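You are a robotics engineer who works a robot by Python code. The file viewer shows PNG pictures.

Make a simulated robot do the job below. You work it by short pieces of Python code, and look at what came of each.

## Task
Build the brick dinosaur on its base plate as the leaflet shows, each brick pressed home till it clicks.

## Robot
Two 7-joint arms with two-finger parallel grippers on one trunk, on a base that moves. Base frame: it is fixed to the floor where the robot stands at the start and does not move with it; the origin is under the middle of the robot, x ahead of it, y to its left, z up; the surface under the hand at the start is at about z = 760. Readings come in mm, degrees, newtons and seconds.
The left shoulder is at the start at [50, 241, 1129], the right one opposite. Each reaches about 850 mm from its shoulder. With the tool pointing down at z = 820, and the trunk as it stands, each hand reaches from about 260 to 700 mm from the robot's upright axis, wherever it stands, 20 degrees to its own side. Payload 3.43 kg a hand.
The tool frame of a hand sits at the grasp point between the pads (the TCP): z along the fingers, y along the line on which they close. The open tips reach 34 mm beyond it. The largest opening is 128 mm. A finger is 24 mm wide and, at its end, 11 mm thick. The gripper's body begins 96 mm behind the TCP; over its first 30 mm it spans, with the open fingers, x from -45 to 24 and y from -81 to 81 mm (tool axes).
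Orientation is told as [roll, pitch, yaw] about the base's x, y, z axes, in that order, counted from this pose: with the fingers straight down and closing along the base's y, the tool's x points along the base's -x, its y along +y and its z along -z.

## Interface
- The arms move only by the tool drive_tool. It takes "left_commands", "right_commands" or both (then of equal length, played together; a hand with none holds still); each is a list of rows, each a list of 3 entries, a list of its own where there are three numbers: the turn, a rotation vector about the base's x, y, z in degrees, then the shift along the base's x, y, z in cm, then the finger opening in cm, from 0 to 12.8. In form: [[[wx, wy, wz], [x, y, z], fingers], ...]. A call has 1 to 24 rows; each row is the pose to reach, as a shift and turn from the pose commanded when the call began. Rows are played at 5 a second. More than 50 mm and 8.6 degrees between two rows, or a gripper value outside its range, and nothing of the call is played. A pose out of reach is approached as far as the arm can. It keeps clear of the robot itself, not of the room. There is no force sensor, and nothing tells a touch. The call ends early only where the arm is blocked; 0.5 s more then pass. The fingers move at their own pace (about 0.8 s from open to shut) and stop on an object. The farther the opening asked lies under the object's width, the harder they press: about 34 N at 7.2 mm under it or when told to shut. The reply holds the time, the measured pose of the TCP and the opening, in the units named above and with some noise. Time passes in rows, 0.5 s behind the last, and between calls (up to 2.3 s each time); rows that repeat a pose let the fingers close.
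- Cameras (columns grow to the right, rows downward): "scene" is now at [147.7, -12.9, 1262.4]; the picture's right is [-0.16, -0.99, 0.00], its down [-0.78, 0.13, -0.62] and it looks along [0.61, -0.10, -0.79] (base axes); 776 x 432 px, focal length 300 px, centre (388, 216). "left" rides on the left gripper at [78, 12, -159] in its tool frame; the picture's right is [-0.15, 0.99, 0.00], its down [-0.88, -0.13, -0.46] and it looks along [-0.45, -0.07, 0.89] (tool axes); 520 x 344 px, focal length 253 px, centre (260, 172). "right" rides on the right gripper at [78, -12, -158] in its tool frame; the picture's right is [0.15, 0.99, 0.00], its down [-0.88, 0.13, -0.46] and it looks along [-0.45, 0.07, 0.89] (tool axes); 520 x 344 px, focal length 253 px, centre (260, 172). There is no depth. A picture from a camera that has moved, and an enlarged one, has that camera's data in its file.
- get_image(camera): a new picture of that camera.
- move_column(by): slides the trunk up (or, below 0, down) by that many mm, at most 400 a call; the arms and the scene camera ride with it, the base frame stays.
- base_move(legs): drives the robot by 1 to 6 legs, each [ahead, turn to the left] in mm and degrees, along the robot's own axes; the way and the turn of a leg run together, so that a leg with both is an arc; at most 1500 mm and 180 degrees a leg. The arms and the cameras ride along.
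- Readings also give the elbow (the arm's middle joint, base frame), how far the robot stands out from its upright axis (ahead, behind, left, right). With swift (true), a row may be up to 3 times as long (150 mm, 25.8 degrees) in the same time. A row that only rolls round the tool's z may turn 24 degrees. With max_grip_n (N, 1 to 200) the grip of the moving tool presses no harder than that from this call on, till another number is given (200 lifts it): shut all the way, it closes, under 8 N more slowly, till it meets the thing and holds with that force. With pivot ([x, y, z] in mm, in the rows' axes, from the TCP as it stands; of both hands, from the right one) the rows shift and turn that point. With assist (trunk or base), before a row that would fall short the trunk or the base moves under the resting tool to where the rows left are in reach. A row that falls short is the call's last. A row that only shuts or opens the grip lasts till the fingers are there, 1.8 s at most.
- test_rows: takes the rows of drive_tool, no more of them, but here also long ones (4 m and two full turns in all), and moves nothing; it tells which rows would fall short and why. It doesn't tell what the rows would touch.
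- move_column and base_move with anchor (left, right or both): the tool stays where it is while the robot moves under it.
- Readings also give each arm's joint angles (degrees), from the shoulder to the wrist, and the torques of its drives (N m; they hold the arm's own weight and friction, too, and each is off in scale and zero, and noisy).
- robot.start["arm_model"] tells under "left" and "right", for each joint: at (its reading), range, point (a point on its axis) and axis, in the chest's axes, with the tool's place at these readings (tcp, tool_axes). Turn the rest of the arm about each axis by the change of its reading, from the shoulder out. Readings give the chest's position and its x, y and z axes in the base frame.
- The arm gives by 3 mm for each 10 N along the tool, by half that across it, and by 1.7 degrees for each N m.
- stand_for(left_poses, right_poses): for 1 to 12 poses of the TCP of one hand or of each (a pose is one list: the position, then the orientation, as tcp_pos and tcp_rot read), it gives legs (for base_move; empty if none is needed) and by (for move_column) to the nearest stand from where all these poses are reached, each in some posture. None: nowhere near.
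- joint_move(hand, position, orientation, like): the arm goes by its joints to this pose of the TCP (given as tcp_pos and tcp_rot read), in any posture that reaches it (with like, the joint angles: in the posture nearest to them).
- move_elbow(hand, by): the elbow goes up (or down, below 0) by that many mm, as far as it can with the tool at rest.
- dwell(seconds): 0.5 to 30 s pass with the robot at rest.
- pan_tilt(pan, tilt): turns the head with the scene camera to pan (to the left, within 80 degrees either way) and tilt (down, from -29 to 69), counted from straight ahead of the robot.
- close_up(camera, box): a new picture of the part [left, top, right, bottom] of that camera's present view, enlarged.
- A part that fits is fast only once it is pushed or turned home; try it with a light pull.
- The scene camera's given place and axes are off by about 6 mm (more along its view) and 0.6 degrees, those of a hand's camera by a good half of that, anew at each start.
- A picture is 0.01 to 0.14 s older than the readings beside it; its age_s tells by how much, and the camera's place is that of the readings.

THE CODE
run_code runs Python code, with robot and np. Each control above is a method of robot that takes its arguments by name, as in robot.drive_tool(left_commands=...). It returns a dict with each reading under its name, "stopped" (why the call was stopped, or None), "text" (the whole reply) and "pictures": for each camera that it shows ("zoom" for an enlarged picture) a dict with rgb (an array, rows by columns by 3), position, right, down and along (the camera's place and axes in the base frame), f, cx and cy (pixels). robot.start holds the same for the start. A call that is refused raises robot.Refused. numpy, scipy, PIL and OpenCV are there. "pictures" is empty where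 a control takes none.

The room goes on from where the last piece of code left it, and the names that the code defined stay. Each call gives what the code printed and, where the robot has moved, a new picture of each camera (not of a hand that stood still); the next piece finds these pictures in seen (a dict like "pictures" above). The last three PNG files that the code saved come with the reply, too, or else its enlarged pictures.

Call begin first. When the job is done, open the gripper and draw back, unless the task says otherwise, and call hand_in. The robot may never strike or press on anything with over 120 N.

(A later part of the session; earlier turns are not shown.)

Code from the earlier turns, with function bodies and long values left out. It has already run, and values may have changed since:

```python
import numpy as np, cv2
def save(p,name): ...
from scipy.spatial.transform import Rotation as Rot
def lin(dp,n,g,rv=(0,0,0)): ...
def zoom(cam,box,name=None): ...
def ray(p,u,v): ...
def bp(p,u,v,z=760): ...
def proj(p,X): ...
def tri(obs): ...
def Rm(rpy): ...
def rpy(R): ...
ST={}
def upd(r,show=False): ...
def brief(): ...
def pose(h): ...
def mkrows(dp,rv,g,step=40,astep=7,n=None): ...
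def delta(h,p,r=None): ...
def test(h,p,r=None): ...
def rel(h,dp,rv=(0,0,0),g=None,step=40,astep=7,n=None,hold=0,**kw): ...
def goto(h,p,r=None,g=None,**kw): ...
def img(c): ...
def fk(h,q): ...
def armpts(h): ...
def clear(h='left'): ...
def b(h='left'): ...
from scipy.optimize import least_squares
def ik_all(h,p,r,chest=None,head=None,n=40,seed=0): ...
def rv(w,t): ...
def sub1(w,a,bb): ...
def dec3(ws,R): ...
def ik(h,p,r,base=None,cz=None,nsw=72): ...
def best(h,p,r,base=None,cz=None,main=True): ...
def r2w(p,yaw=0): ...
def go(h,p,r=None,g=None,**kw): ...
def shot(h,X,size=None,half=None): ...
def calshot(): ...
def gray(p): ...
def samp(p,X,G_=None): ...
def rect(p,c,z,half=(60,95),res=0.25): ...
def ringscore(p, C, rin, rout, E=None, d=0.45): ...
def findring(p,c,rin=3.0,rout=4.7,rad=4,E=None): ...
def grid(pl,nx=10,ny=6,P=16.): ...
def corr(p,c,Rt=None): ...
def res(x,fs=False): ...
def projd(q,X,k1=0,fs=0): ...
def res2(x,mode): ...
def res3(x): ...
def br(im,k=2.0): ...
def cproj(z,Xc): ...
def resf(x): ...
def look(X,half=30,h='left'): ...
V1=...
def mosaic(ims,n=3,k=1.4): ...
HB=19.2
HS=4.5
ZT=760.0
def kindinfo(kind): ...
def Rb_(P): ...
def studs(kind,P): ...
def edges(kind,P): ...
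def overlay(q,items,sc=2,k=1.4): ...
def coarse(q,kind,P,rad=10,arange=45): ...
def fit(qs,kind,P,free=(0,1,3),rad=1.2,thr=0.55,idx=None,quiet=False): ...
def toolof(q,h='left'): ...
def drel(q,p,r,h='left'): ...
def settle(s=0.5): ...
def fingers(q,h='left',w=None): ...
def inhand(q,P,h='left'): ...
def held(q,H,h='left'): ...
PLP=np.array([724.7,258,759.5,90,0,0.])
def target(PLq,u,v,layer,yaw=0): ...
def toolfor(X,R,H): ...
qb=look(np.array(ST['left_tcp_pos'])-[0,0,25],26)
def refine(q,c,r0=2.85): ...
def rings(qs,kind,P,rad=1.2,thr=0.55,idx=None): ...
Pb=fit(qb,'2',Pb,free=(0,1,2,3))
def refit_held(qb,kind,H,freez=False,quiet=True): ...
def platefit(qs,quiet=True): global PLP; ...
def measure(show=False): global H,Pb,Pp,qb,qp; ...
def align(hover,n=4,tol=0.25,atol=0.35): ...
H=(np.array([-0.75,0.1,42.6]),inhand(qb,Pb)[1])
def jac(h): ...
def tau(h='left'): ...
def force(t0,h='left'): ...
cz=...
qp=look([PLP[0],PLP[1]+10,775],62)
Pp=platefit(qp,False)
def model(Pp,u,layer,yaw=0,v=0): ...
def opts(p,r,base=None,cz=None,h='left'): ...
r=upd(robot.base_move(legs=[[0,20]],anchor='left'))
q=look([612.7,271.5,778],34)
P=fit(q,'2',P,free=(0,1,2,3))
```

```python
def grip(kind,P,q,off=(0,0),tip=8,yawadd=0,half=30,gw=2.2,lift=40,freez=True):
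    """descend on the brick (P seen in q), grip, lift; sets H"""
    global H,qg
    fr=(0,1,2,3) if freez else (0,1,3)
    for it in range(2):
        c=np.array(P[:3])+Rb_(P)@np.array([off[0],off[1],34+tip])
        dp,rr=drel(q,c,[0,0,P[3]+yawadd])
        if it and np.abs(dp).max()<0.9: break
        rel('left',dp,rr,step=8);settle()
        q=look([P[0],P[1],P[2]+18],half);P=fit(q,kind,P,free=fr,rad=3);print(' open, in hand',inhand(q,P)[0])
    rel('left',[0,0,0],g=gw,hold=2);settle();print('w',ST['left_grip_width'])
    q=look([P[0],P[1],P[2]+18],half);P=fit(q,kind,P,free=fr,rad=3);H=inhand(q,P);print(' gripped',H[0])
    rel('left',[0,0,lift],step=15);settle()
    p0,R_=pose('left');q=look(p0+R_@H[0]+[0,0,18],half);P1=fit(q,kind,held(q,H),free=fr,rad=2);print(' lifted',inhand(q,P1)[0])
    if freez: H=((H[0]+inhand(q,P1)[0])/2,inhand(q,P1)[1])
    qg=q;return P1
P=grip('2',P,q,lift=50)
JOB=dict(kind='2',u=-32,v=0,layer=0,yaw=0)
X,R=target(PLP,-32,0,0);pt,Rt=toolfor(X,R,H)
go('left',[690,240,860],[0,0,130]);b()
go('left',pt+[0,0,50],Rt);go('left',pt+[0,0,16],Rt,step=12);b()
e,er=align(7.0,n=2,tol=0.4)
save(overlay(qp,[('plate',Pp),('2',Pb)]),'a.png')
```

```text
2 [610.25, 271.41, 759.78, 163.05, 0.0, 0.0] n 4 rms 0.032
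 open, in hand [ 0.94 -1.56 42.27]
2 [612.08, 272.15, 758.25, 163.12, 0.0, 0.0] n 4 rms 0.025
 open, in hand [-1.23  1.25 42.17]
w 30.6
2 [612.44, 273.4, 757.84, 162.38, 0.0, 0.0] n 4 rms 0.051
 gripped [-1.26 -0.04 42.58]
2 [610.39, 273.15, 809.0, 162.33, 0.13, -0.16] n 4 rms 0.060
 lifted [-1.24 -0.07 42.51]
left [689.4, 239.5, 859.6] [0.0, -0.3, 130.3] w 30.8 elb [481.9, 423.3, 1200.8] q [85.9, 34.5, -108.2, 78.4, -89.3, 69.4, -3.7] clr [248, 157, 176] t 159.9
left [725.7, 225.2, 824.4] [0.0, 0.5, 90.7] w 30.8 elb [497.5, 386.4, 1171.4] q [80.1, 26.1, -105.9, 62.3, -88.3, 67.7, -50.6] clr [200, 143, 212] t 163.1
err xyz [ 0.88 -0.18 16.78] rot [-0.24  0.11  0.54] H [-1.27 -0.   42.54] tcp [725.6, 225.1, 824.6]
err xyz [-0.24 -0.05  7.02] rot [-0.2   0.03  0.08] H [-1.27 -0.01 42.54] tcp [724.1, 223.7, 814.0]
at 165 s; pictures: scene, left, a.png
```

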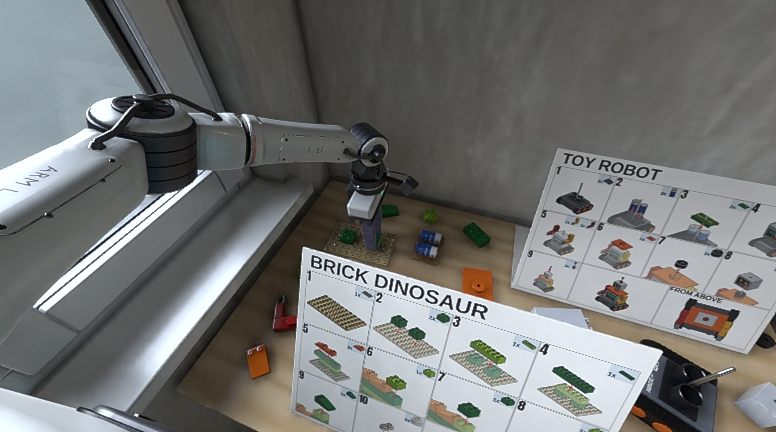

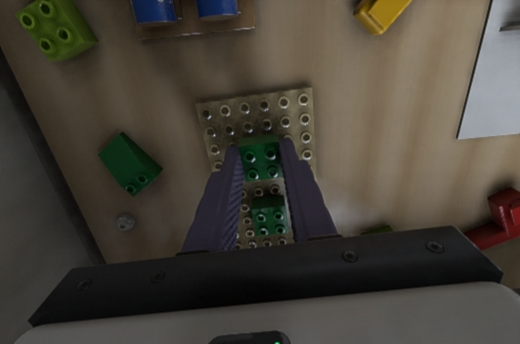

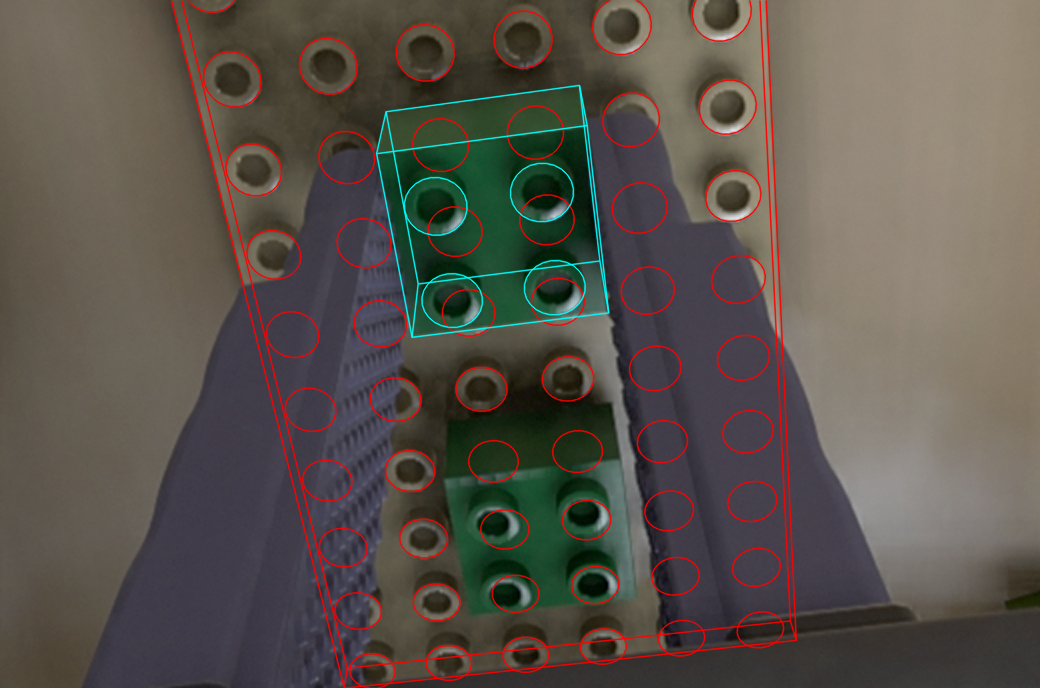

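```python
BUILT=[('2',32,0,0,0)]   # kind,u,layer,yaw,v
def hitbox(o,X,c,R,lo,hi):
    a=R.T@(o-c);d=R.T@(X-o)
    with np.errstate(divide='ignore',invalid='ignore'):
        t1=(np.array(lo)-a)/d;t2=(np.array(hi)-a)/d
    return np.max(np.minimum(t1,t2))<min(np.min(np.maximum(t1,t2)),1.0)
def boxes(q,Pq,withheld=True):
    B=[]
    for kind,u,layer,yaw,v in BUILT:
        k=kindinfo(kind);X,R=target(Pq,u,v,layer,yaw);B.append((X,R,[-k['L']*8-2,-k['W']*8-2,-1],[k['L']*8+2,k['W']*8+2,k['h']+HS]))
    p0,R=toolof(q);w=ST['left_grip_width']/2
    B+= [(p0,R,[-14,w-2,-100],[14,w+14,36]),(p0,R,[-14,-w-14,-100],[14,-w+2,36]),(p0,R,[-17,w,-100],[17,w+21,5]),(p0,R,[-17,-w-21,-100],[17,-w,5]),(p0,R,[-45,-81,-126],[26,81,-94])]
    if withheld and H is not None:
        k=kindinfo(JOB['kind']);B.append((p0+R@H[0],R@H[1],[-k['L']*8-2,-k['W']*8-2,0],[k['L']*8+2,k['W']*8+2,k['h']+HS]))
    return B
def platefit(q,quiet=True,rad=3):
    P0=np.r_[PLP[:4],0,0];B=boxes(q,P0)
    idx=[i for i,X in enumerate(studs('plate',P0)) if not any(hitbox(q['position'],X,*bx) for bx in B)]
    P=fit(q,'plate',P0,free=range(6),rad=rad,thr=0.75,idx=idx,quiet=quiet)
    return P
def measure(show=False):
    global H,qp,qb,Pp,Pb
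    settle()
    qp=look([PLP[0],PLP[1]-8,770],JOB.get('phalf',78));Pp=platefit(qp,not show)
    p0,R_=toolof(qp)
    qb=look(p0+R_@H[0]+[0,0,20],JOB.get('half',26));Pb,H=refit_held(qb,JOB['kind'],H,quiet=not show)
    X,R=target(Pp,JOB['u'],JOB['v'],JOB['layer'],JOB['yaw'])
    e=np.array(Pb[:3])-X;er=Rot.from_matrix(Rb_(Pb)@R.T).as_rotvec(degrees=True)
    print('err',e,'rot',er,'H',H[0],end=' ')
    if 'T0' in JOB: print('cz %.1f'%cz,'F',force(JOB['T0']).round(1),end='')
    print()
    return e,er
def seat(e,er,n=7):
    """from a small hover to the brick having dropped onto the studs"""
    global cz
    JOB['T0']=tau();cz=e[2]
    d=np.array([-e[0]*.6,-e[1]*.6,2.6-cz]);rel('left',d,step=1.5);cz=2.6;e,er=measure()
    for i in range(n):
        if e[2]<3.75 and np.abs(e[:2]).max()<0.5: return e,er,True
        d=-e*0.7;d[2]=0
        if np.abs(e[:2]).max()<0.25 and abs(er[2])<0.3 and cz>0.5: d[2]=-1;cz-=1
        rel('left',d,[0,0,-er[2]*0.7 if abs(er[2])>0.25 else 0]);e,er=measure()
    return e,er,False
def press(final=-10.5,step=3.0):
    global cz
    while cz>final+.1:
        dz=max(-step,final-cz);rel('left',[0,0,dz],step=1.5);cz+=dz;e,er=measure()
        if np.abs(e[:2]).max()>1.2 or np.abs(er).max()>3: print('abort');break
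    return e,er
e,er=measure(True)
e,er,ok=seat(e,er);print(ok)
if ok: e,er=press()
save(overlay(qb,[('2',Pb)]),'a.png')
```

```text
plate [725.36, 258.47, 760.22, 89.82, 0.11, -0.18] n 19 rms 0.067
2 [725.02, 226.16, 773.32, 89.88, 0.02, 0.18] n 4 rms 0.051
err [-0.25 -0.29  7.2 ] rot [-0.37 -0.09  0.07] H [-1.26 -0.01 42.54] 
err [0.06 0.3  2.85] rot [-0.33 -0.16 -0.46] H [-1.27  0.   42.54] cz 2.6 F [ 0.  -0.   2.5]
True
err [0.05 0.23 2.64] rot [-0.32 -0.13 -0.39] H [-1.26  0.   42.54] cz -0.4 F [-0.8  0.2  5.5]
err [0.02 0.29 1.99] rot [-0.24 -0.19 -0.33] H [-1.26  0.01 42.54] cz -3.4 F [-0.2 -0.2 10. ]
err [ 0.02  0.31 -0.4 ] rot [-0.34 -0.   -0.33] H [-1.25  0.01 42.54] cz -6.4 F [-1.7 -0.7  9.7]
err [ 0.05  0.27 -0.54] rot [-0.01 -0.13 -0.26] H [-1.25  0.02 42.54] cz -9.4 F [-2.5  1.7 15.9]
err [ 0.05  0.26 -0.55] rot [-0.02 -0.11 -0.31] H [-1.25  0.03 42.54] cz -10.5 F [-3.2  2.2 17.8]
at 172 s; pictures: scene, left, a.png
```

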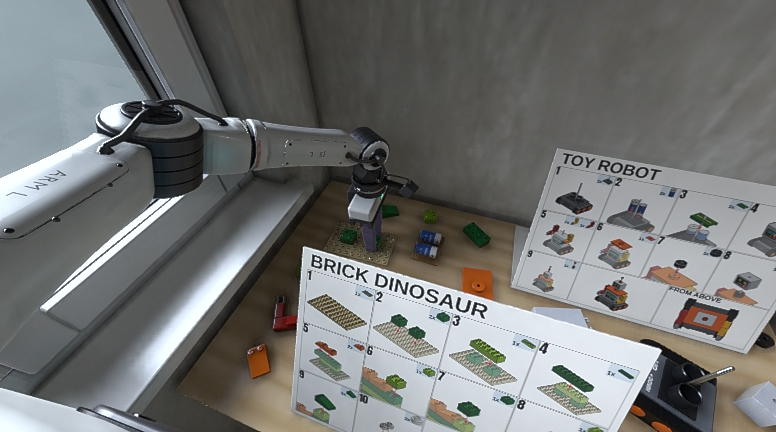

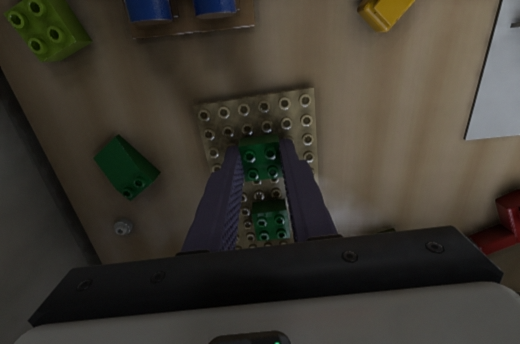

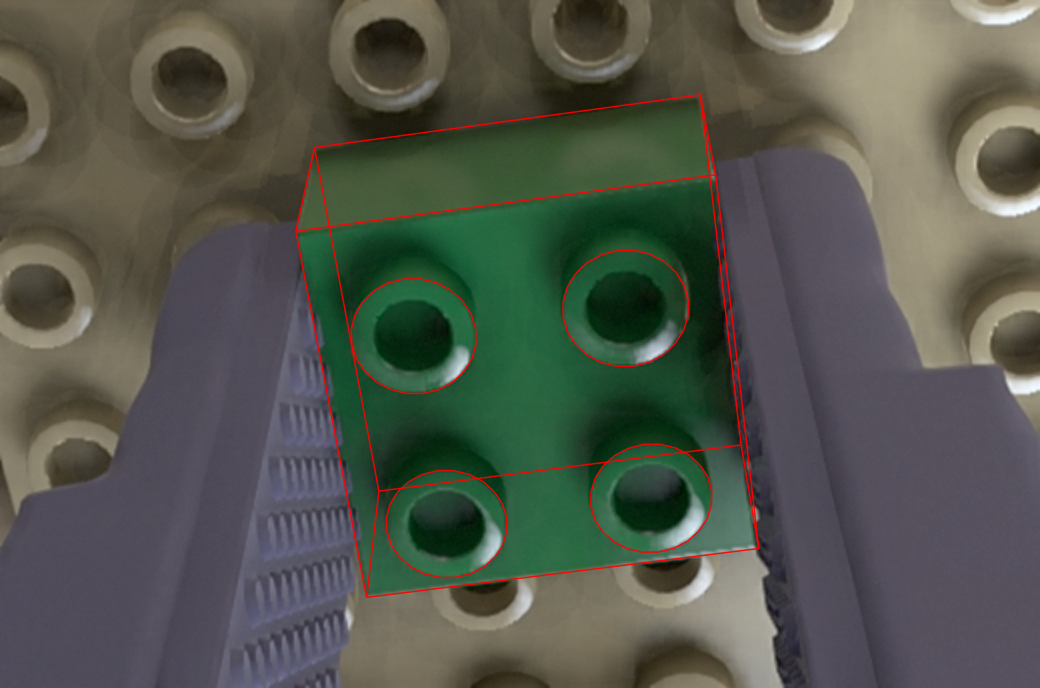

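```python
def release(g=4.6,up=45):
    global cz,H
    rel('left',[0,0,-0.5-cz],step=3);cz=-0.5
    rel('left',[0,0,0],g=g,hold=1)
    BUILT.append((JOB['kind'],JOB['u'],JOB['layer'],JOB['yaw'],JOB['v']));H=None
    rel('left',[0,0,up],step=15);settle()
def survey(name='a.png',half=80):
    global qp,Pp,PLP
    qp=look([PLP[0],PLP[1],790],half);Pp=platefit(qp,False)
    save(overlay(qp,[(k,model(Pp,u,l,y,v)) for k,u,l,y,v in BUILT]),name)
release()
go('left',[725,270,900],[0,0,90],g=8);settle();survey()
def park():
    p=ST['left_tcp_pos']
    if p[2]<1100: go('left',[max(p[0],640),min(p[1],240),max(p[2],1000)],None); go('left',[640,200,1125],None)
    go('left',r2w([450,150,1130])[0],None);b()
park();print(ST['stands out'])
```

```text
plate [725.08, 258.21, 759.22, 89.83, -0.02, 0.06] n 48 rms 0.073
left [608.5, 175.5, 1131.9] [-0.2, 0.1, 90.3] w 79.2 elb [458.0, 436.0, 1329.6] q [113.2, 36.2, -95.1, 97.9, -70.4, 95.8, -26.2] clr [326, 324, 139] t 180.2
[514.0, 280.0, 471.0, 600.0]
at 180 s; pictures: scene, left, a.png
```

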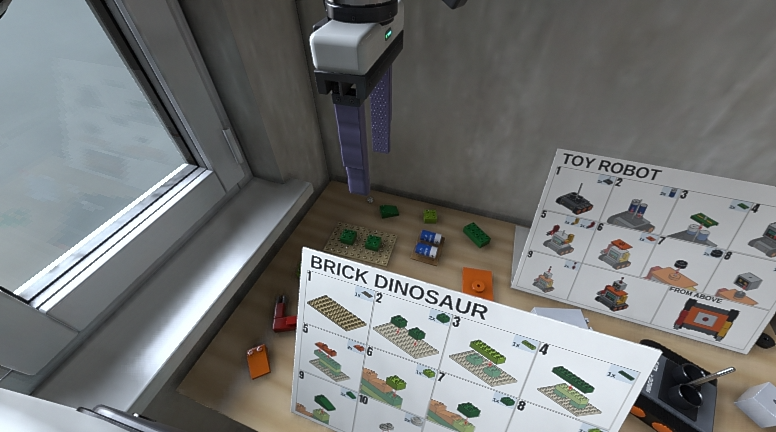

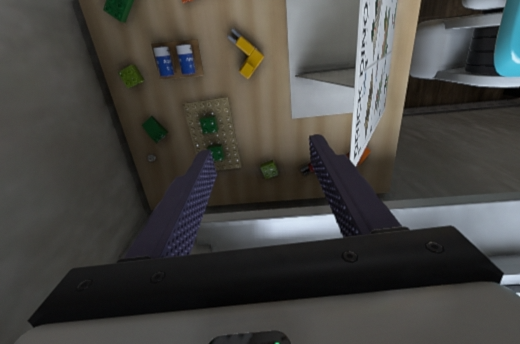

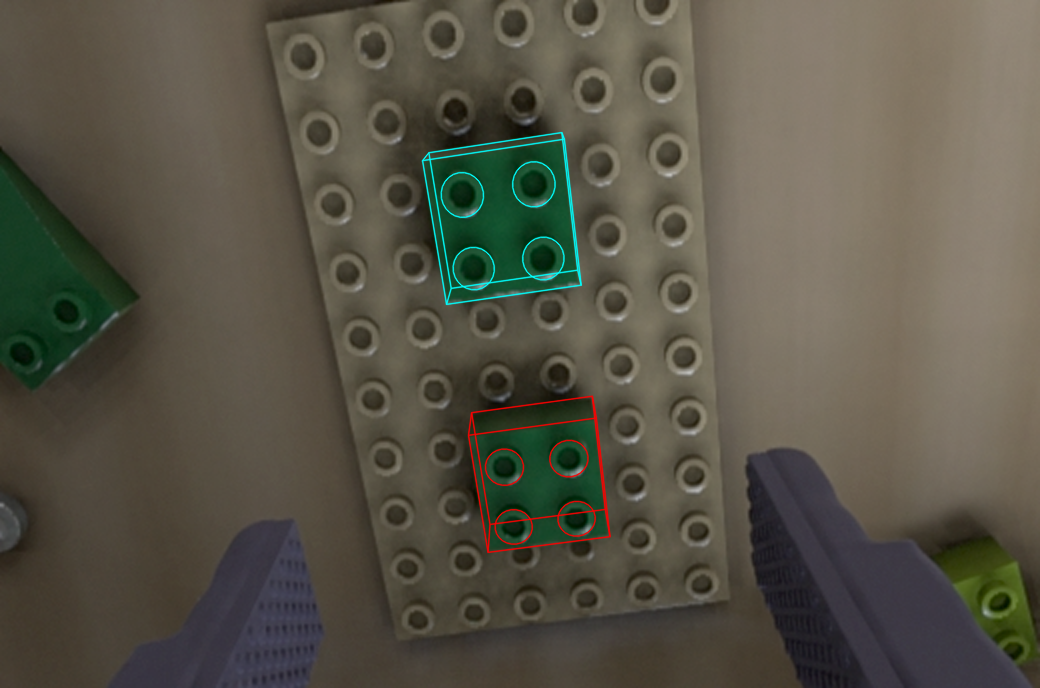

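```python
def stand(x,head):
    """drive along heading 0 to base x, then turn to head"""
    bx,by,bh=ST['robot x, y, heading'];legs=[]
    if abs(x-bx)>8:
        if abs(bh)>3: legs.append([0,-bh]);bh=0
        legs.append([x-bx,0])
    if abs(head-bh)>1: legs.append([0,head-bh])
    r=upd(robot.base_move(legs=legs));print('base',ST['robot x, y, heading'])
stand(92,-83);brief()
upd(robot.pan_tilt(pan=30,tilt=48))
```

```text
base [95.6, 37.4, -82.9]
left [305.7, -389.1, 1131.4] [0.0, 0.0, 9.1] w 79.2 elb [535.8, -201.6, 1328.0] q [113.1, 36.1, -95.1, 97.8, -70.4, 95.9, -26.3]
right [-194.4, -333.8, 1150.8] [-0.1, 0.1, -82.7] w 128.1 elb [-419.2, -155.9, 1299.0] q [137.1, 73.9, -109.9, 120.7, -65.9, 105.6, -132.1]
t 184.7 base [95.6, 37.4, -82.9] chest [95.4, 37.0, 1227.8] out [515.0, 280.0, 471.0, 600.0]
at 186 s; pictures: scene, right, left
```

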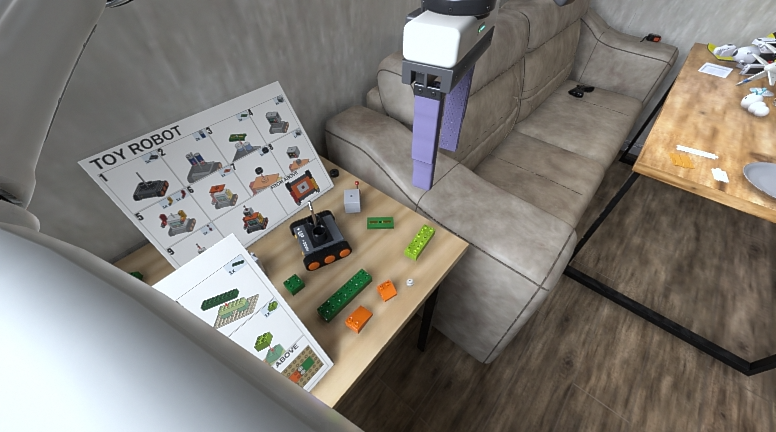

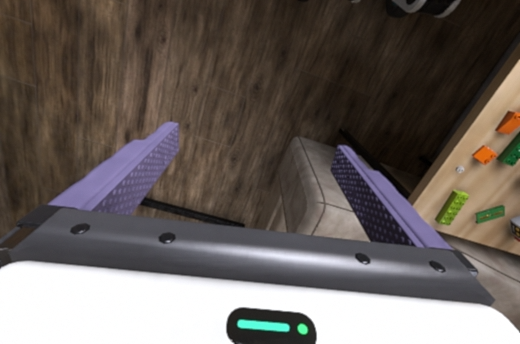

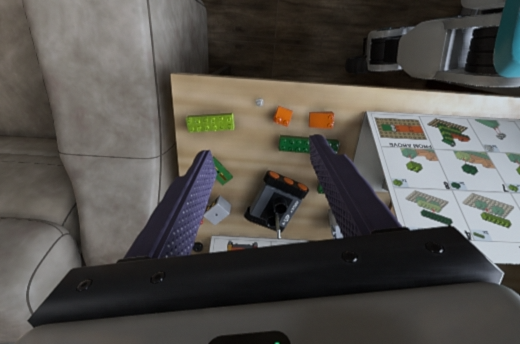

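```python
go('left',[370,-430,1050],[0,0,90],g=12.8);b()
go('left',[380,-440,930],[0,0,92]);settle();b()
Fq=look([380,-440,770],100)['full']
V3={k:look(X,hf) for k,X,hf in(('l6',[372,-520,778],60),('wh',[328,-415,765],25),('o2',[357,-365,775],35),('o3',[362,-278,775],35),('g8',[420,-305,778],72),('g2',[540,-230,778],35))}
save(mosaic(list(V3.values()),k=1.1),'a.png')
```

```text
left [367.2, -429.8, 1049.5] [-0.1, 0.0, 90.0] w 127.6 elb [554.3, -195.8, 1301.6] q [108.9, 40.0, -106.1, 92.0, -75.9, 86.0, 42.2] clr [235, 273, 278] t 188.7
left [379.8, -439.6, 929.4] [-0.2, 0.2, 91.8] w 127.6 elb [549.5, -208.4, 1252.0] q [96.5, 39.3, -111.1, 89.4, -84.8, 73.1, 42.9] clr [211, 214, 278] t 190.5
at 190 s; pictures: scene, left, a.png
```

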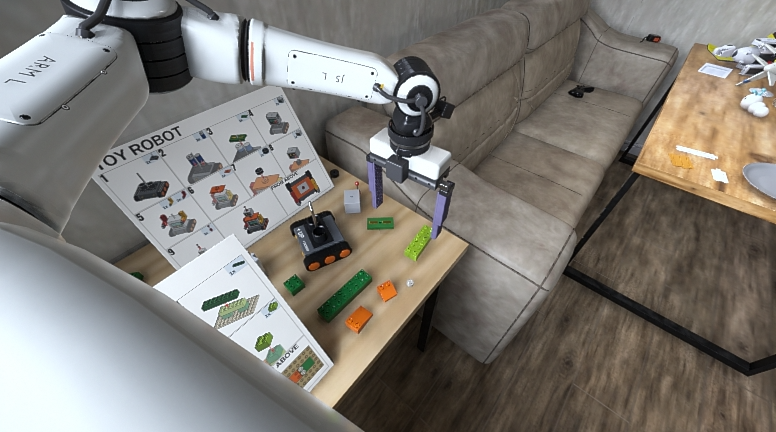

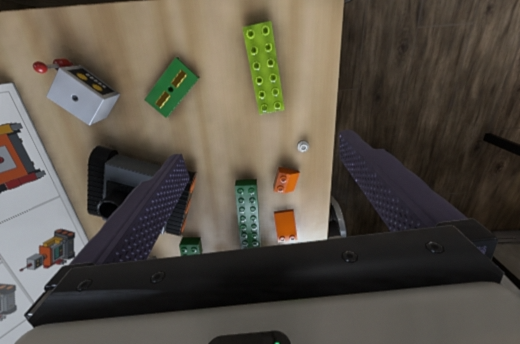

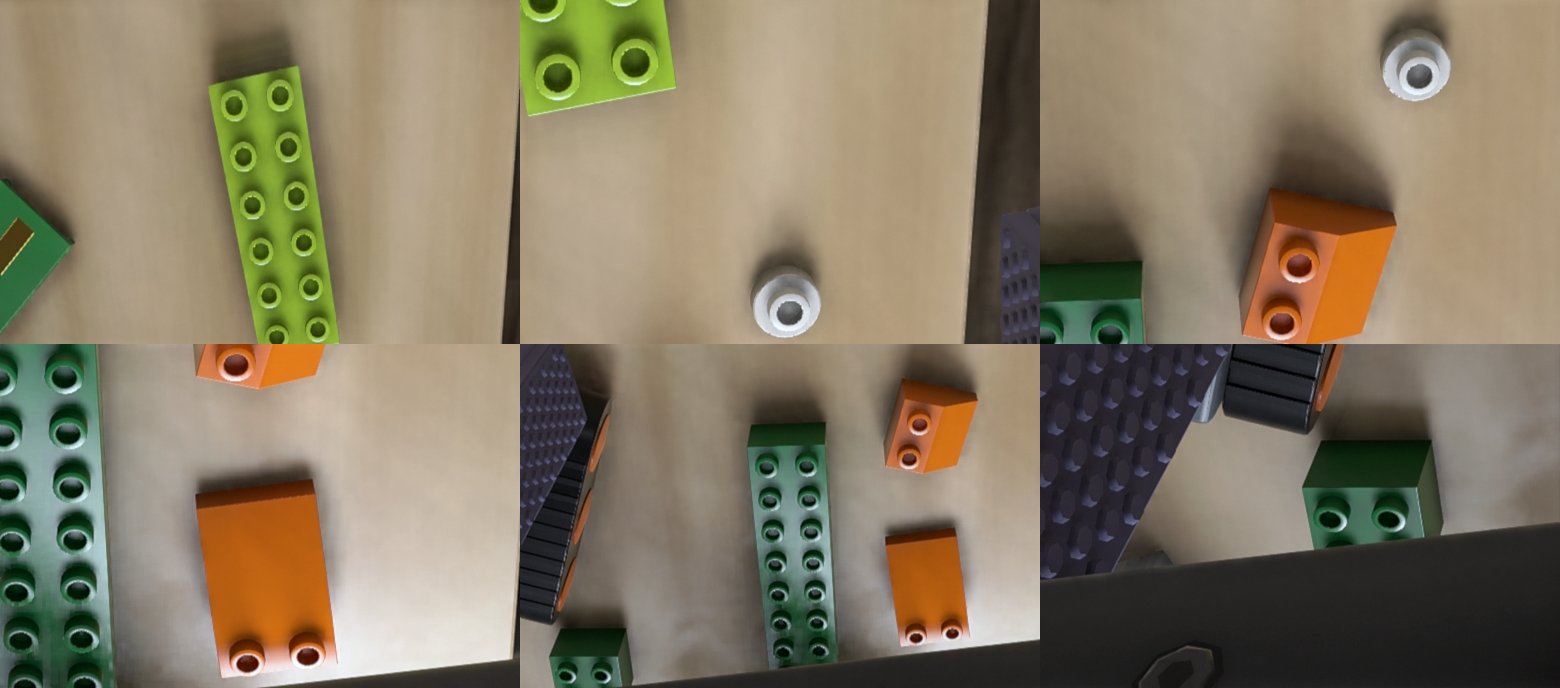

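```python
ZS=ZT+HB+HS
c6=bp(Fq,265,68,ZS);print('l6',c6,bp(Fq,259,32,ZS),bp(Fq,271,106,ZS))
print('wh',bp(V3['wh'],270,312,771),'o3',bp(V3['o3'],246,662-344,ZS),bp(V3['o3'],308,654-344,ZS),'g8',bp(V3['g8'],246,465-344,ZS),bp(V3['g8'],286,464-344,ZS),bp(V3['g8'],263,652-344,ZS),'g2',bp(V3['g2'],291,518-344,ZS),bp(V3['g2'],350,517-344,ZS))
a_=bp(Fq,271,106,ZS)-bp(Fq,259,32,ZS);y6=np.degrees(np.arctan2(a_[1],a_[0]));print(y6)
c6=(bp(Fq,271,106,ZS)+bp(Fq,259,32,ZS))/2
go('left',[c6[0],c6[1],880],[0,0,y6],g=5.4);b()
go('left',[c6[0],c6[1],832],[0,0,y6],step=20);settle();b()
q=look([c6[0],c6[1]-5,780],62);P,s_=coarse(q,'6',[c6[0],c6[1],760,y6],rad=6,arange=6);P=fit(q,'6',P,free=(0,1,2,3));fit(q,'6',P,free=range(6))
save(overlay(q,[('6',P)],k=1),'a.png')
```

```text
l6 [ 369.26 -496.23  783.7 ] [ 371.79 -532.3   783.7 ] [ 366.65 -453.24  783.7 ]
wh [ 327.99 -389.91  771.  ] o3 [ 369.37 -244.47  783.7 ] [ 352.9  -245.33  783.7 ] g8 [ 421.65 -339.71  783.7 ] [ 405.73 -338.34  783.7 ] [ 428.82 -242.52  783.7 ] g2 [ 528.79 -240.19  783.7 ] [ 512.75 -238.73  783.7 ]
93.72259154002066
left [369.5, -492.4, 882.9] [0.4, -0.2, 94.1] w 54.3 elb [511.8, -244.2, 1217.6] q [88.9, 28.9, -109.9, 70.1, -83.2, 70.4, 36.9] clr [187, 194, 331] t 191.4
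left [371.5, -492.0, 830.0] [0.0, 0.2, 93.7] w 54.3 elb [492.9, -247.1, 1187.2] q [83.0, 26.4, -110.9, 64.8, -85.4, 65.5, 34.9] clr [163, 167, 331] t 192.9
6 [368.2, -492.82, 758.25, 94.23, 0.0, 0.0] n 12 rms 0.020
6 [368.15, -492.86, 758.3, 94.23, 0.12, 0.03] n 12 rms 0.020
at 193 s; pictures: scene, left, a.png
```

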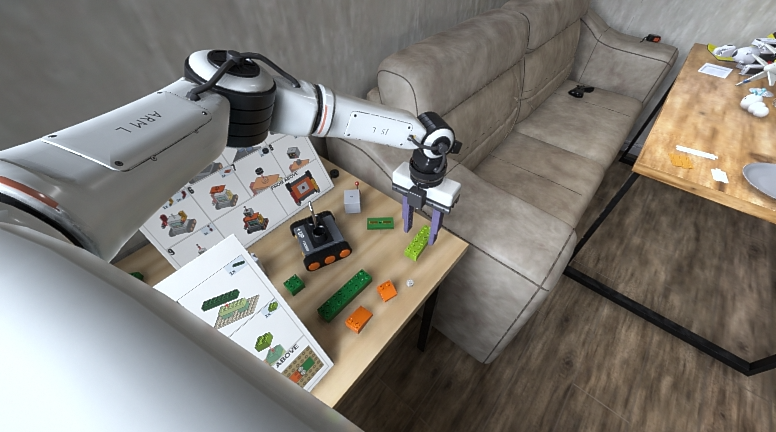

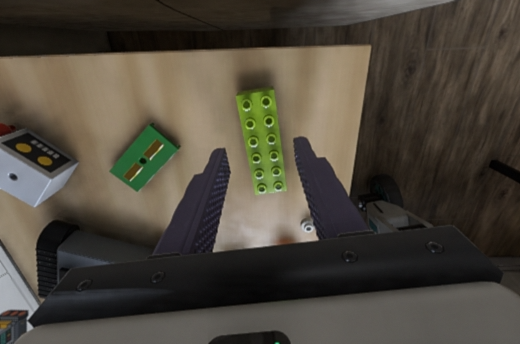

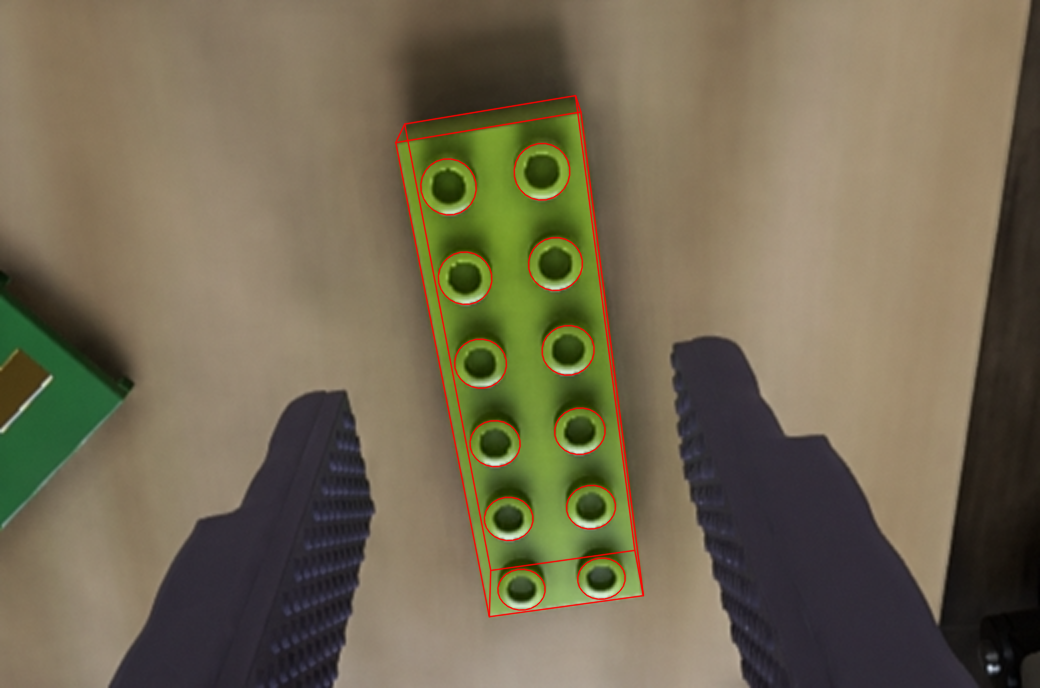

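```python
P=grip('6',P,q,tip=6,half=62,lift=50)
go('left',[350,-430,1000],[0,0,60]);b()
go('left',r2w([450,150,1135])[0],[0,0,10]);b()
settle();p0,R_=pose('left');q=look(p0+R_@H[0]+[0,0,18],62);P=fit(q,'6',held(q,H),free=range(6),rad=2);print(inhand(q,P))
save(overlay(q,[('6',P)],k=1),'a.png')
```

```text
6 [368.84, -493.74, 757.79, 94.15, 0.0, 0.0] n 12 rms 0.018
 open, in hand [-1.03  1.03 38.95]
6 [369.03, -493.18, 759.4, 94.26, 0.0, 0.0] n 12 rms 0.021
 open, in hand [ 0.9  -0.4  40.42]
w 30.7
6 [368.7, -493.2, 759.47, 94.28, 0.0, 0.0] n 12 rms 0.030
 gripped [ 0.91 -0.06 40.35]
6 [367.37, -493.2, 809.46, 94.42, 0.01, -0.07] n 12 rms 0.026
 lifted [ 0.86 -0.08 40.45]
left [352.6, -431.1, 1000.8] [-0.2, 0.3, 60.0] w 30.7 elb [548.0, -205.9, 1283.0] q [103.2, 38.6, -107.3, 93.6, -80.4, 80.3, 15.3] clr [229, 251, 284] t 200.6
left [296.5, -388.4, 1134.2] [0.2, -0.1, 10.0] w 30.7 elb [532.7, -203.0, 1335.1] q [114.2, 34.9, -96.1, 97.3, -69.2, 95.5, -24.9] clr [247, 305, 297] t 202.6
6 [296.87, -388.34, 1094.15, 10.31, -0.06, -0.1] n 12 rms 0.046
(array([ 0.83, -0.01, 40.57]), array([[-1.,  0.,  0.],
       [ 0.,  1.,  0.],
       [-0.,  0., -1.]]))
at 203 s; pictures: scene, left, a.png
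```

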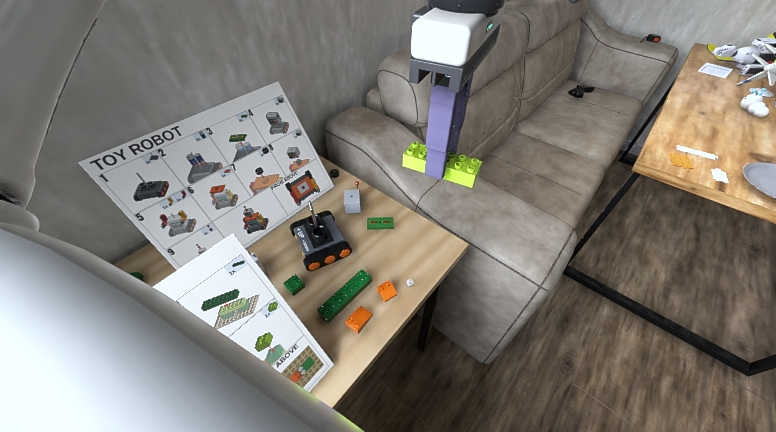

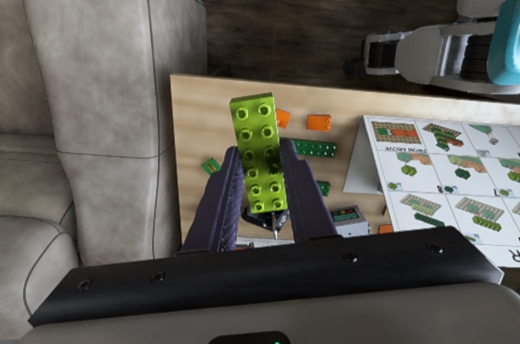

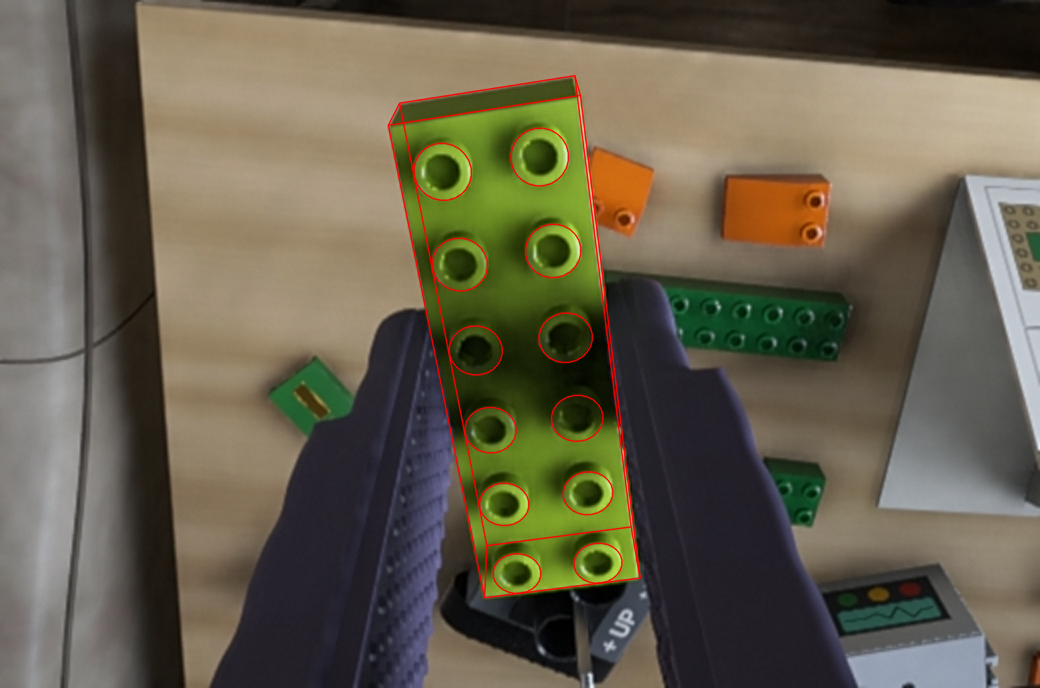

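```python
H=inhand(q,P)
stand(152,-6);upd(robot.pan_tilt(pan=24,tilt=46))
PLP=np.array([725.0,258.2,759.5,89.82,0,0.])
def approach(hi=50,lo=14):
    X,R=target(PLP,JOB['u'],JOB['v'],JOB['layer'],JOB['yaw']);pt,Rt=toolfor(X,R,H)
    if ST['left_tcp_pos'][2]>1080:
        go('left',[690,200,1125],Rt)
    go('left',[pt[0],pt[1],max(pt[2]+hi,JOB.get('zsafe',0))],Rt);b()
    go('left',pt+[0,0,lo],Rt,step=12);b()
JOB=dict(kind='6',u=0,v=0,layer=1,yaw=0,half=62,phalf=90)
approach()
e,er=measure(True)
save(overlay(qp,[('plate',Pp),('6',Pb)]),'a.png')
```

```text
base [145.7, 35.6, -4.1]
left [725.3, 259.1, 879.3] [0.3, 0.4, 90.0] w 30.7 elb [487.4, 419.9, 1206.7] q [85.3, 36.2, -104.6, 69.9, -87.2, 72.4, -51.9] clr [245, 186, 212] t 212.7
left [724.3, 259.3, 837.6] [0.2, -0.3, 89.6] w 30.7 elb [493.2, 411.8, 1185.2] q [80.9, 34.2, -105.4, 66.3, -88.8, 68.5, -52.9] clr [226, 163, 211] t 213.8
plate [725.57, 258.49, 758.36, 89.62, -0.12, -0.36] n 22 rms 0.096
6 [725.96, 258.44, 796.01, 89.69, -0.07, -0.22] n 12 rms 0.052
err [ 0.44  0.11 12.46] rot [-0.14  0.05  0.07] H [ 0.78 -0.1  40.57]
at 214 s; pictures: scene, right, left, a.png
```

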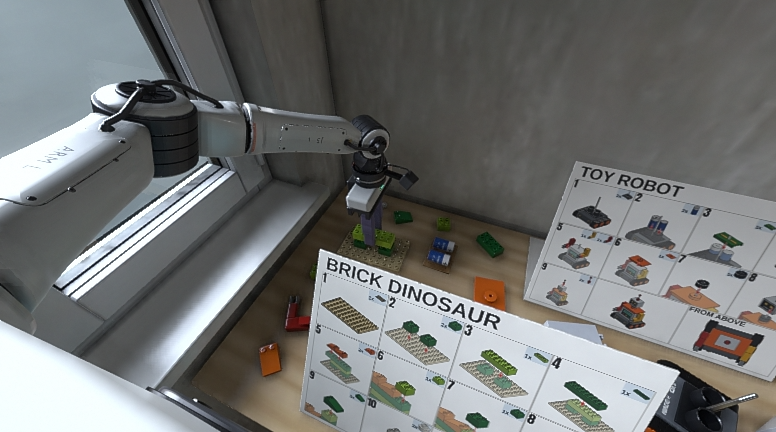

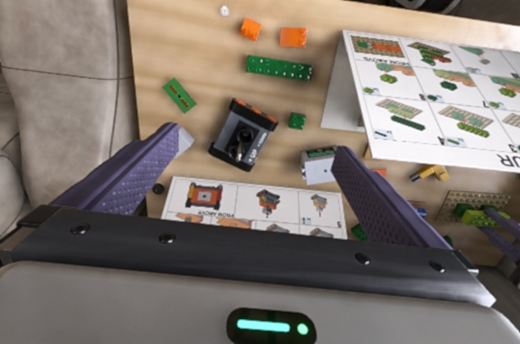

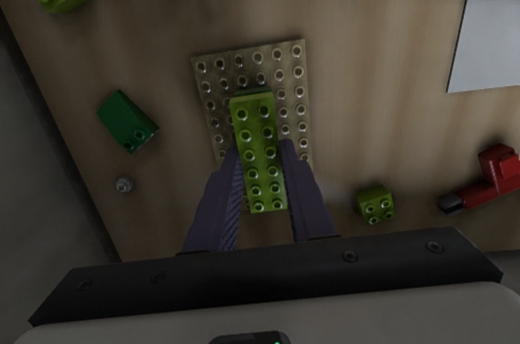

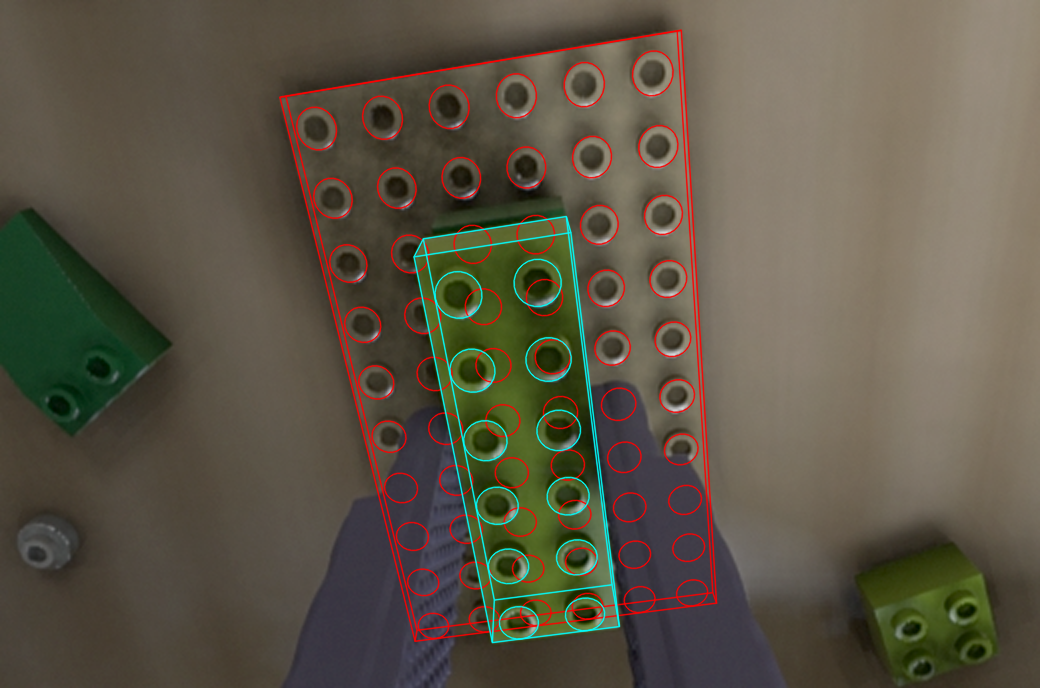

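```python
def structpts():
    pts=[(X,-1) for X in studs('plate',[0,0,0,0])]
    for n,(kind,u,layer,yaw,v) in enumerate(BUILT):
        pts+=[(X,n) for X in studs(kind,[u,v,6+layer*HB,yaw])]
    return pts
def structfit(qs,quiet=True,rad=3):
    P=np.r_[PLP[:4],0,0];B=boxes(qs[0],P);o=qs[0]['position']
    L_=[X for X,n in structpts() if not any(hitbox(o,Rb_(P)@X+P[:3],*bx) for j,bx in enumerate(B) if j!=n)]
    for it in range(2):
        ob=[]
        for q in qs:
            for Xl in L_:
                X=Rb_(P)@Xl+P[:3];uv=proj(q,X)[0]
                if not(8<uv[0]<512 and 8<uv[1]<336): continue
                c,s_=findring(q,X,2.85,4.6,rad if it==0 else 0.8)
                if c is None or s_<0.7 or np.linalg.norm(c-X)>(rad+.3 if it==0 else 0.9): continue
                c2,r_=refine(q,c)
                if c2 is not None and np.linalg.norm(c2-c)<0.5 and abs(r_-2.92)<0.25: ob.append((q,Xl,proj(q,c2)[0]))
        if len(ob)<5: raise RuntimeError('few rings %d'%len(ob))
        def f(x):
            R=Rb_(x);out=[]
            for q,Xl,uv in ob:
                X=R@Xl+x[:3];out.append((proj(q,X)[0]-uv)*((X-q['position'])@q['along'])/q['f'])
            return np.r_[np.concatenate(out),0.2*x[4:6]]
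        s_=least_squares(f,P,loss='soft_l1',f_scale=0.08);P=s_.x
    if not quiet: print('struct',np.round(P,2).tolist(),'n',len(ob),'rms %.3f'%np.sqrt(np.mean(s_.fun**2)))
    return P
def measure(show=False):
    global H,qp,qb,Pp,Pb,QS
    settle()
    QS=[look(X,hf) for X,hf in JOB.get('views',[([PLP[0],PLP[1]-50,772],42),([PLP[0],PLP[1]+15,772],42)])]
    qp=QS[0];Pp=structfit(QS,not show)
    p0,R_=toolof(qp)
    qb=look(p0+R_@H[0]+[0,0,20],JOB.get('half',26));Pb,H=refit_held(qb,JOB['kind'],H,quiet=not show)
    X,R=target(Pp,JOB['u'],JOB['v'],JOB['layer'],JOB['yaw'])
    e=np.array(Pb[:3])-X;er=Rot.from_matrix(Rb_(Pb)@R.T).as_rotvec(degrees=True)
    print('err',e,'rot',er,'H',H[0],end=' ')
    if 'T0' in JOB: print('cz %.1f'%cz,'F',force(JOB['T0']).round(1),end='')
    print()
    return e,er
e,er=measure(True)
e,er=align(7.0,n=3,tol=0.35,atol=0.25)
e,er,ok=seat(e,er);print(ok)
save(overlay(qb,[('6',Pb)]),'a.png')
```

```text
struct [725.53, 258.42, 758.16, 89.66, 0.09, -0.12] n 23 rms 0.046
6 [726.08, 258.57, 796.22, 89.7, -0.08, -0.23] n 12 rms 0.050
err [ 0.51  0.21 12.86] rot [ 0.11 -0.17  0.04] H [ 0.79 -0.1  40.57] 
err [ 0.5   0.22 12.84] rot [ 0.13 -0.11  0.05] H [ 0.8  -0.1  40.57] 
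err [-0.45 -0.69  5.69] rot [ 0.04 -0.15  0.03] H [ 0.78 -0.1  40.57] 
err [1.1  0.17 7.12] rot [ 0.09 -0.16  0.04] H [ 0.79 -0.1  40.57] 
err [-0.79 -0.42  7.12] rot [ 0.17 -0.13  0.06] H [ 0.79 -0.1  40.57] 
err [-0.4  -1.05  3.71] rot [ 0.13 -0.2  -0.  ] H [ 0.79 -0.1  40.57] cz 2.6 F [ 1.3 -0.9  0.1]
err [ 0.16 -0.71  3.66] rot [ 0.14 -0.1   0.02] H [ 0.8  -0.09 40.57] cz 2.6 F [-0.3 -0.8  2. ]
err [0.08 0.32 3.1 ] rot [ 0.01 -0.14  0.04] H [ 0.79 -0.1  40.57] cz 2.6 F [ 0.8 -1.8  1.1]
True
at 222 s; pictures: scene, left, a.png
```

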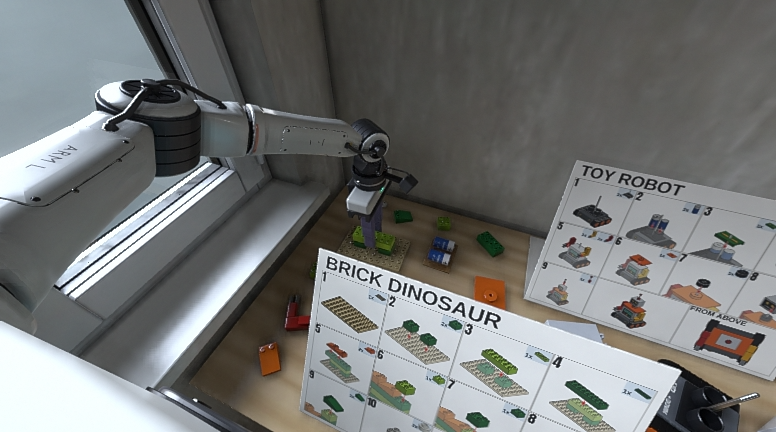

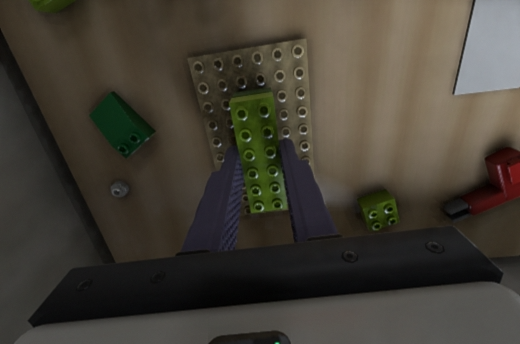

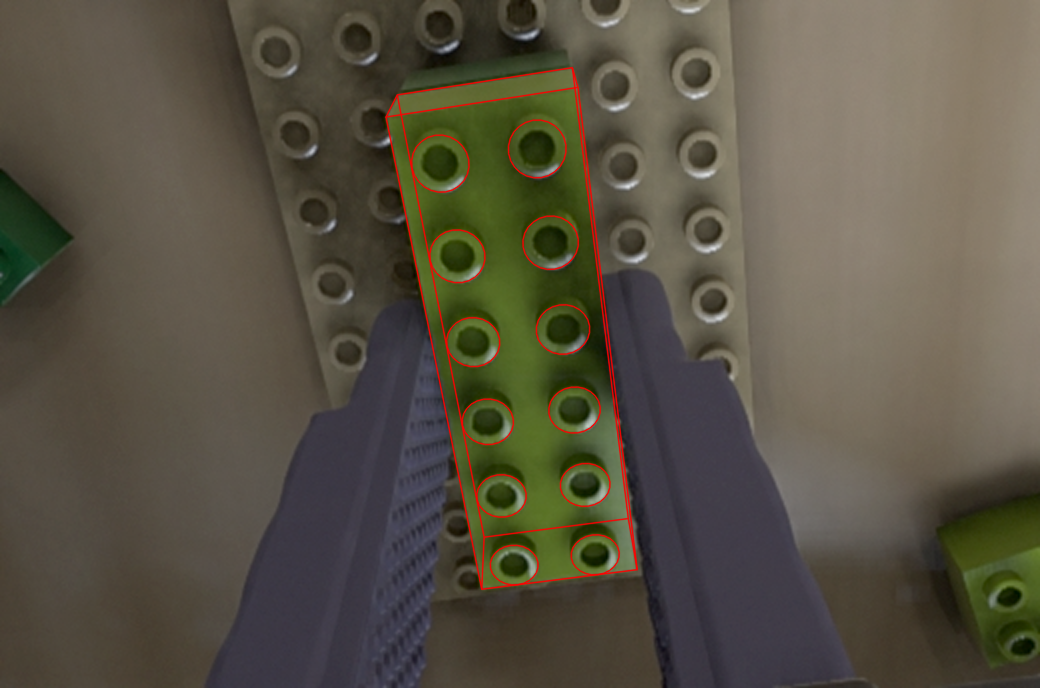

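```python
def refit_held(qb,kind,H,freez=False,quiet=True):
    P0=held(qb,H)
    fr=range(6) if kind in('6','8') else (0,1,3)
    Pb=fit(qb,kind,P0,free=fr,rad=1.5,quiet=quiet)
    return Pb,inhand(qb,Pb)
e,er=press(final=-15.5)
save(overlay(qb,[('6',Pb)]),'a.png')
```

```text
err [ 0.   -0.06  3.5 ] rot [-0.11 -0.01  0.03] H [ 1.14 -0.   39.97] cz -0.4 F [-1.1 -0.8  5.4]
err [ 0.02 -0.19  3.59] rot [-0.11 -0.01 -0.02] H [ 1.25  0.01 39.76] cz -3.4 F [-1.9 -0.2  9. ]
err [ 0.1 -0.   3.1] rot [-0.1  -0.36 -0.02] H [ 1.09 -0.09 40.01] cz -6.4 F [-3.   0.2 12.9]
err [ 0.03 -0.02  0.37] rot [0.08 0.01 0.02] H [ 1.07 -0.   40.02] cz -9.4 F [-3.   0.4 14.7]
err [ 0.08 -0.12  0.42] rot [-0.04 -0.12 -0.01] H [ 1.17 -0.02 39.84] cz -12.4 F [-5.7  2.2 21.1]
err [ 0.13 -0.09  0.32] rot [-0.11 -0.25  0.  ] H [ 1.15 -0.06 39.7 ] cz -15.4 F [-6.8  1.8 27.4]
at 229 s; pictures: scene, left, a.png
```

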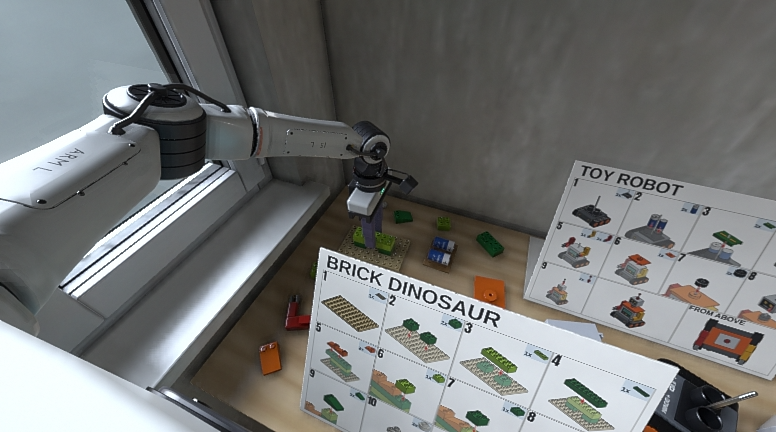

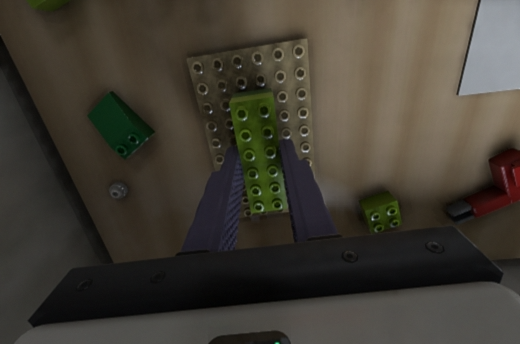

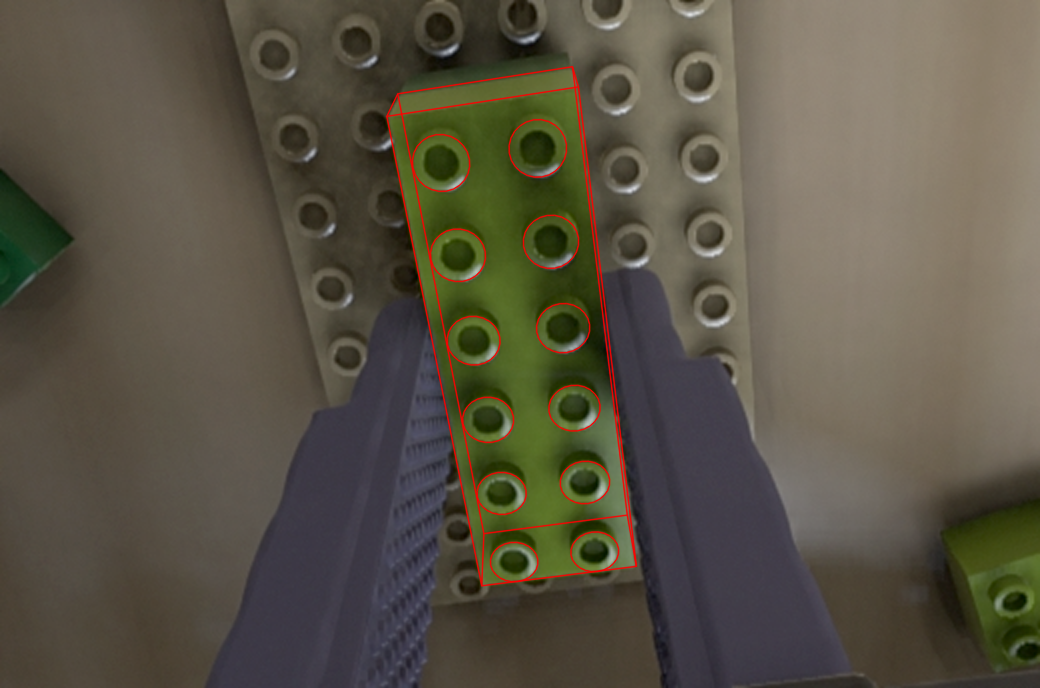

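```python
release()
go('left',[725,258,900],[0,0,45],g=12.8)
go('left',[770,258,890],[0,-28,0]);settle();b()
def side(name='a.png',c=(709,258,790),half=45,ov=True):
    global qs_,Ps
    qs_=look(list(c),half);q2=look([725,258,790],80)
    Ps=structfit([qs_,q2],False)
    im=overlay(qs_,[(k,model(Ps,u,l,y,v)) for k,u,l,y,v in BUILT] if ov else [],k=1.6)
    save(np.vstack([im,overlay(qs_,[],k=1.6)]),name)
side()
```

```text
left [769.9, 258.0, 889.6] [0.0, -28.1, -0.1] w 127.9 elb [471.3, 459.7, 1215.3] q [90.7, 43.9, -114.0, 90.3, -117.5, 51.4, -114.5] clr [274, 149, 159] t 237.1
struct [726.57, 257.96, 759.43, 89.76, 0.06, 0.04] n 40 rms 0.043
at 237 s; pictures: scene, left, a.png
```

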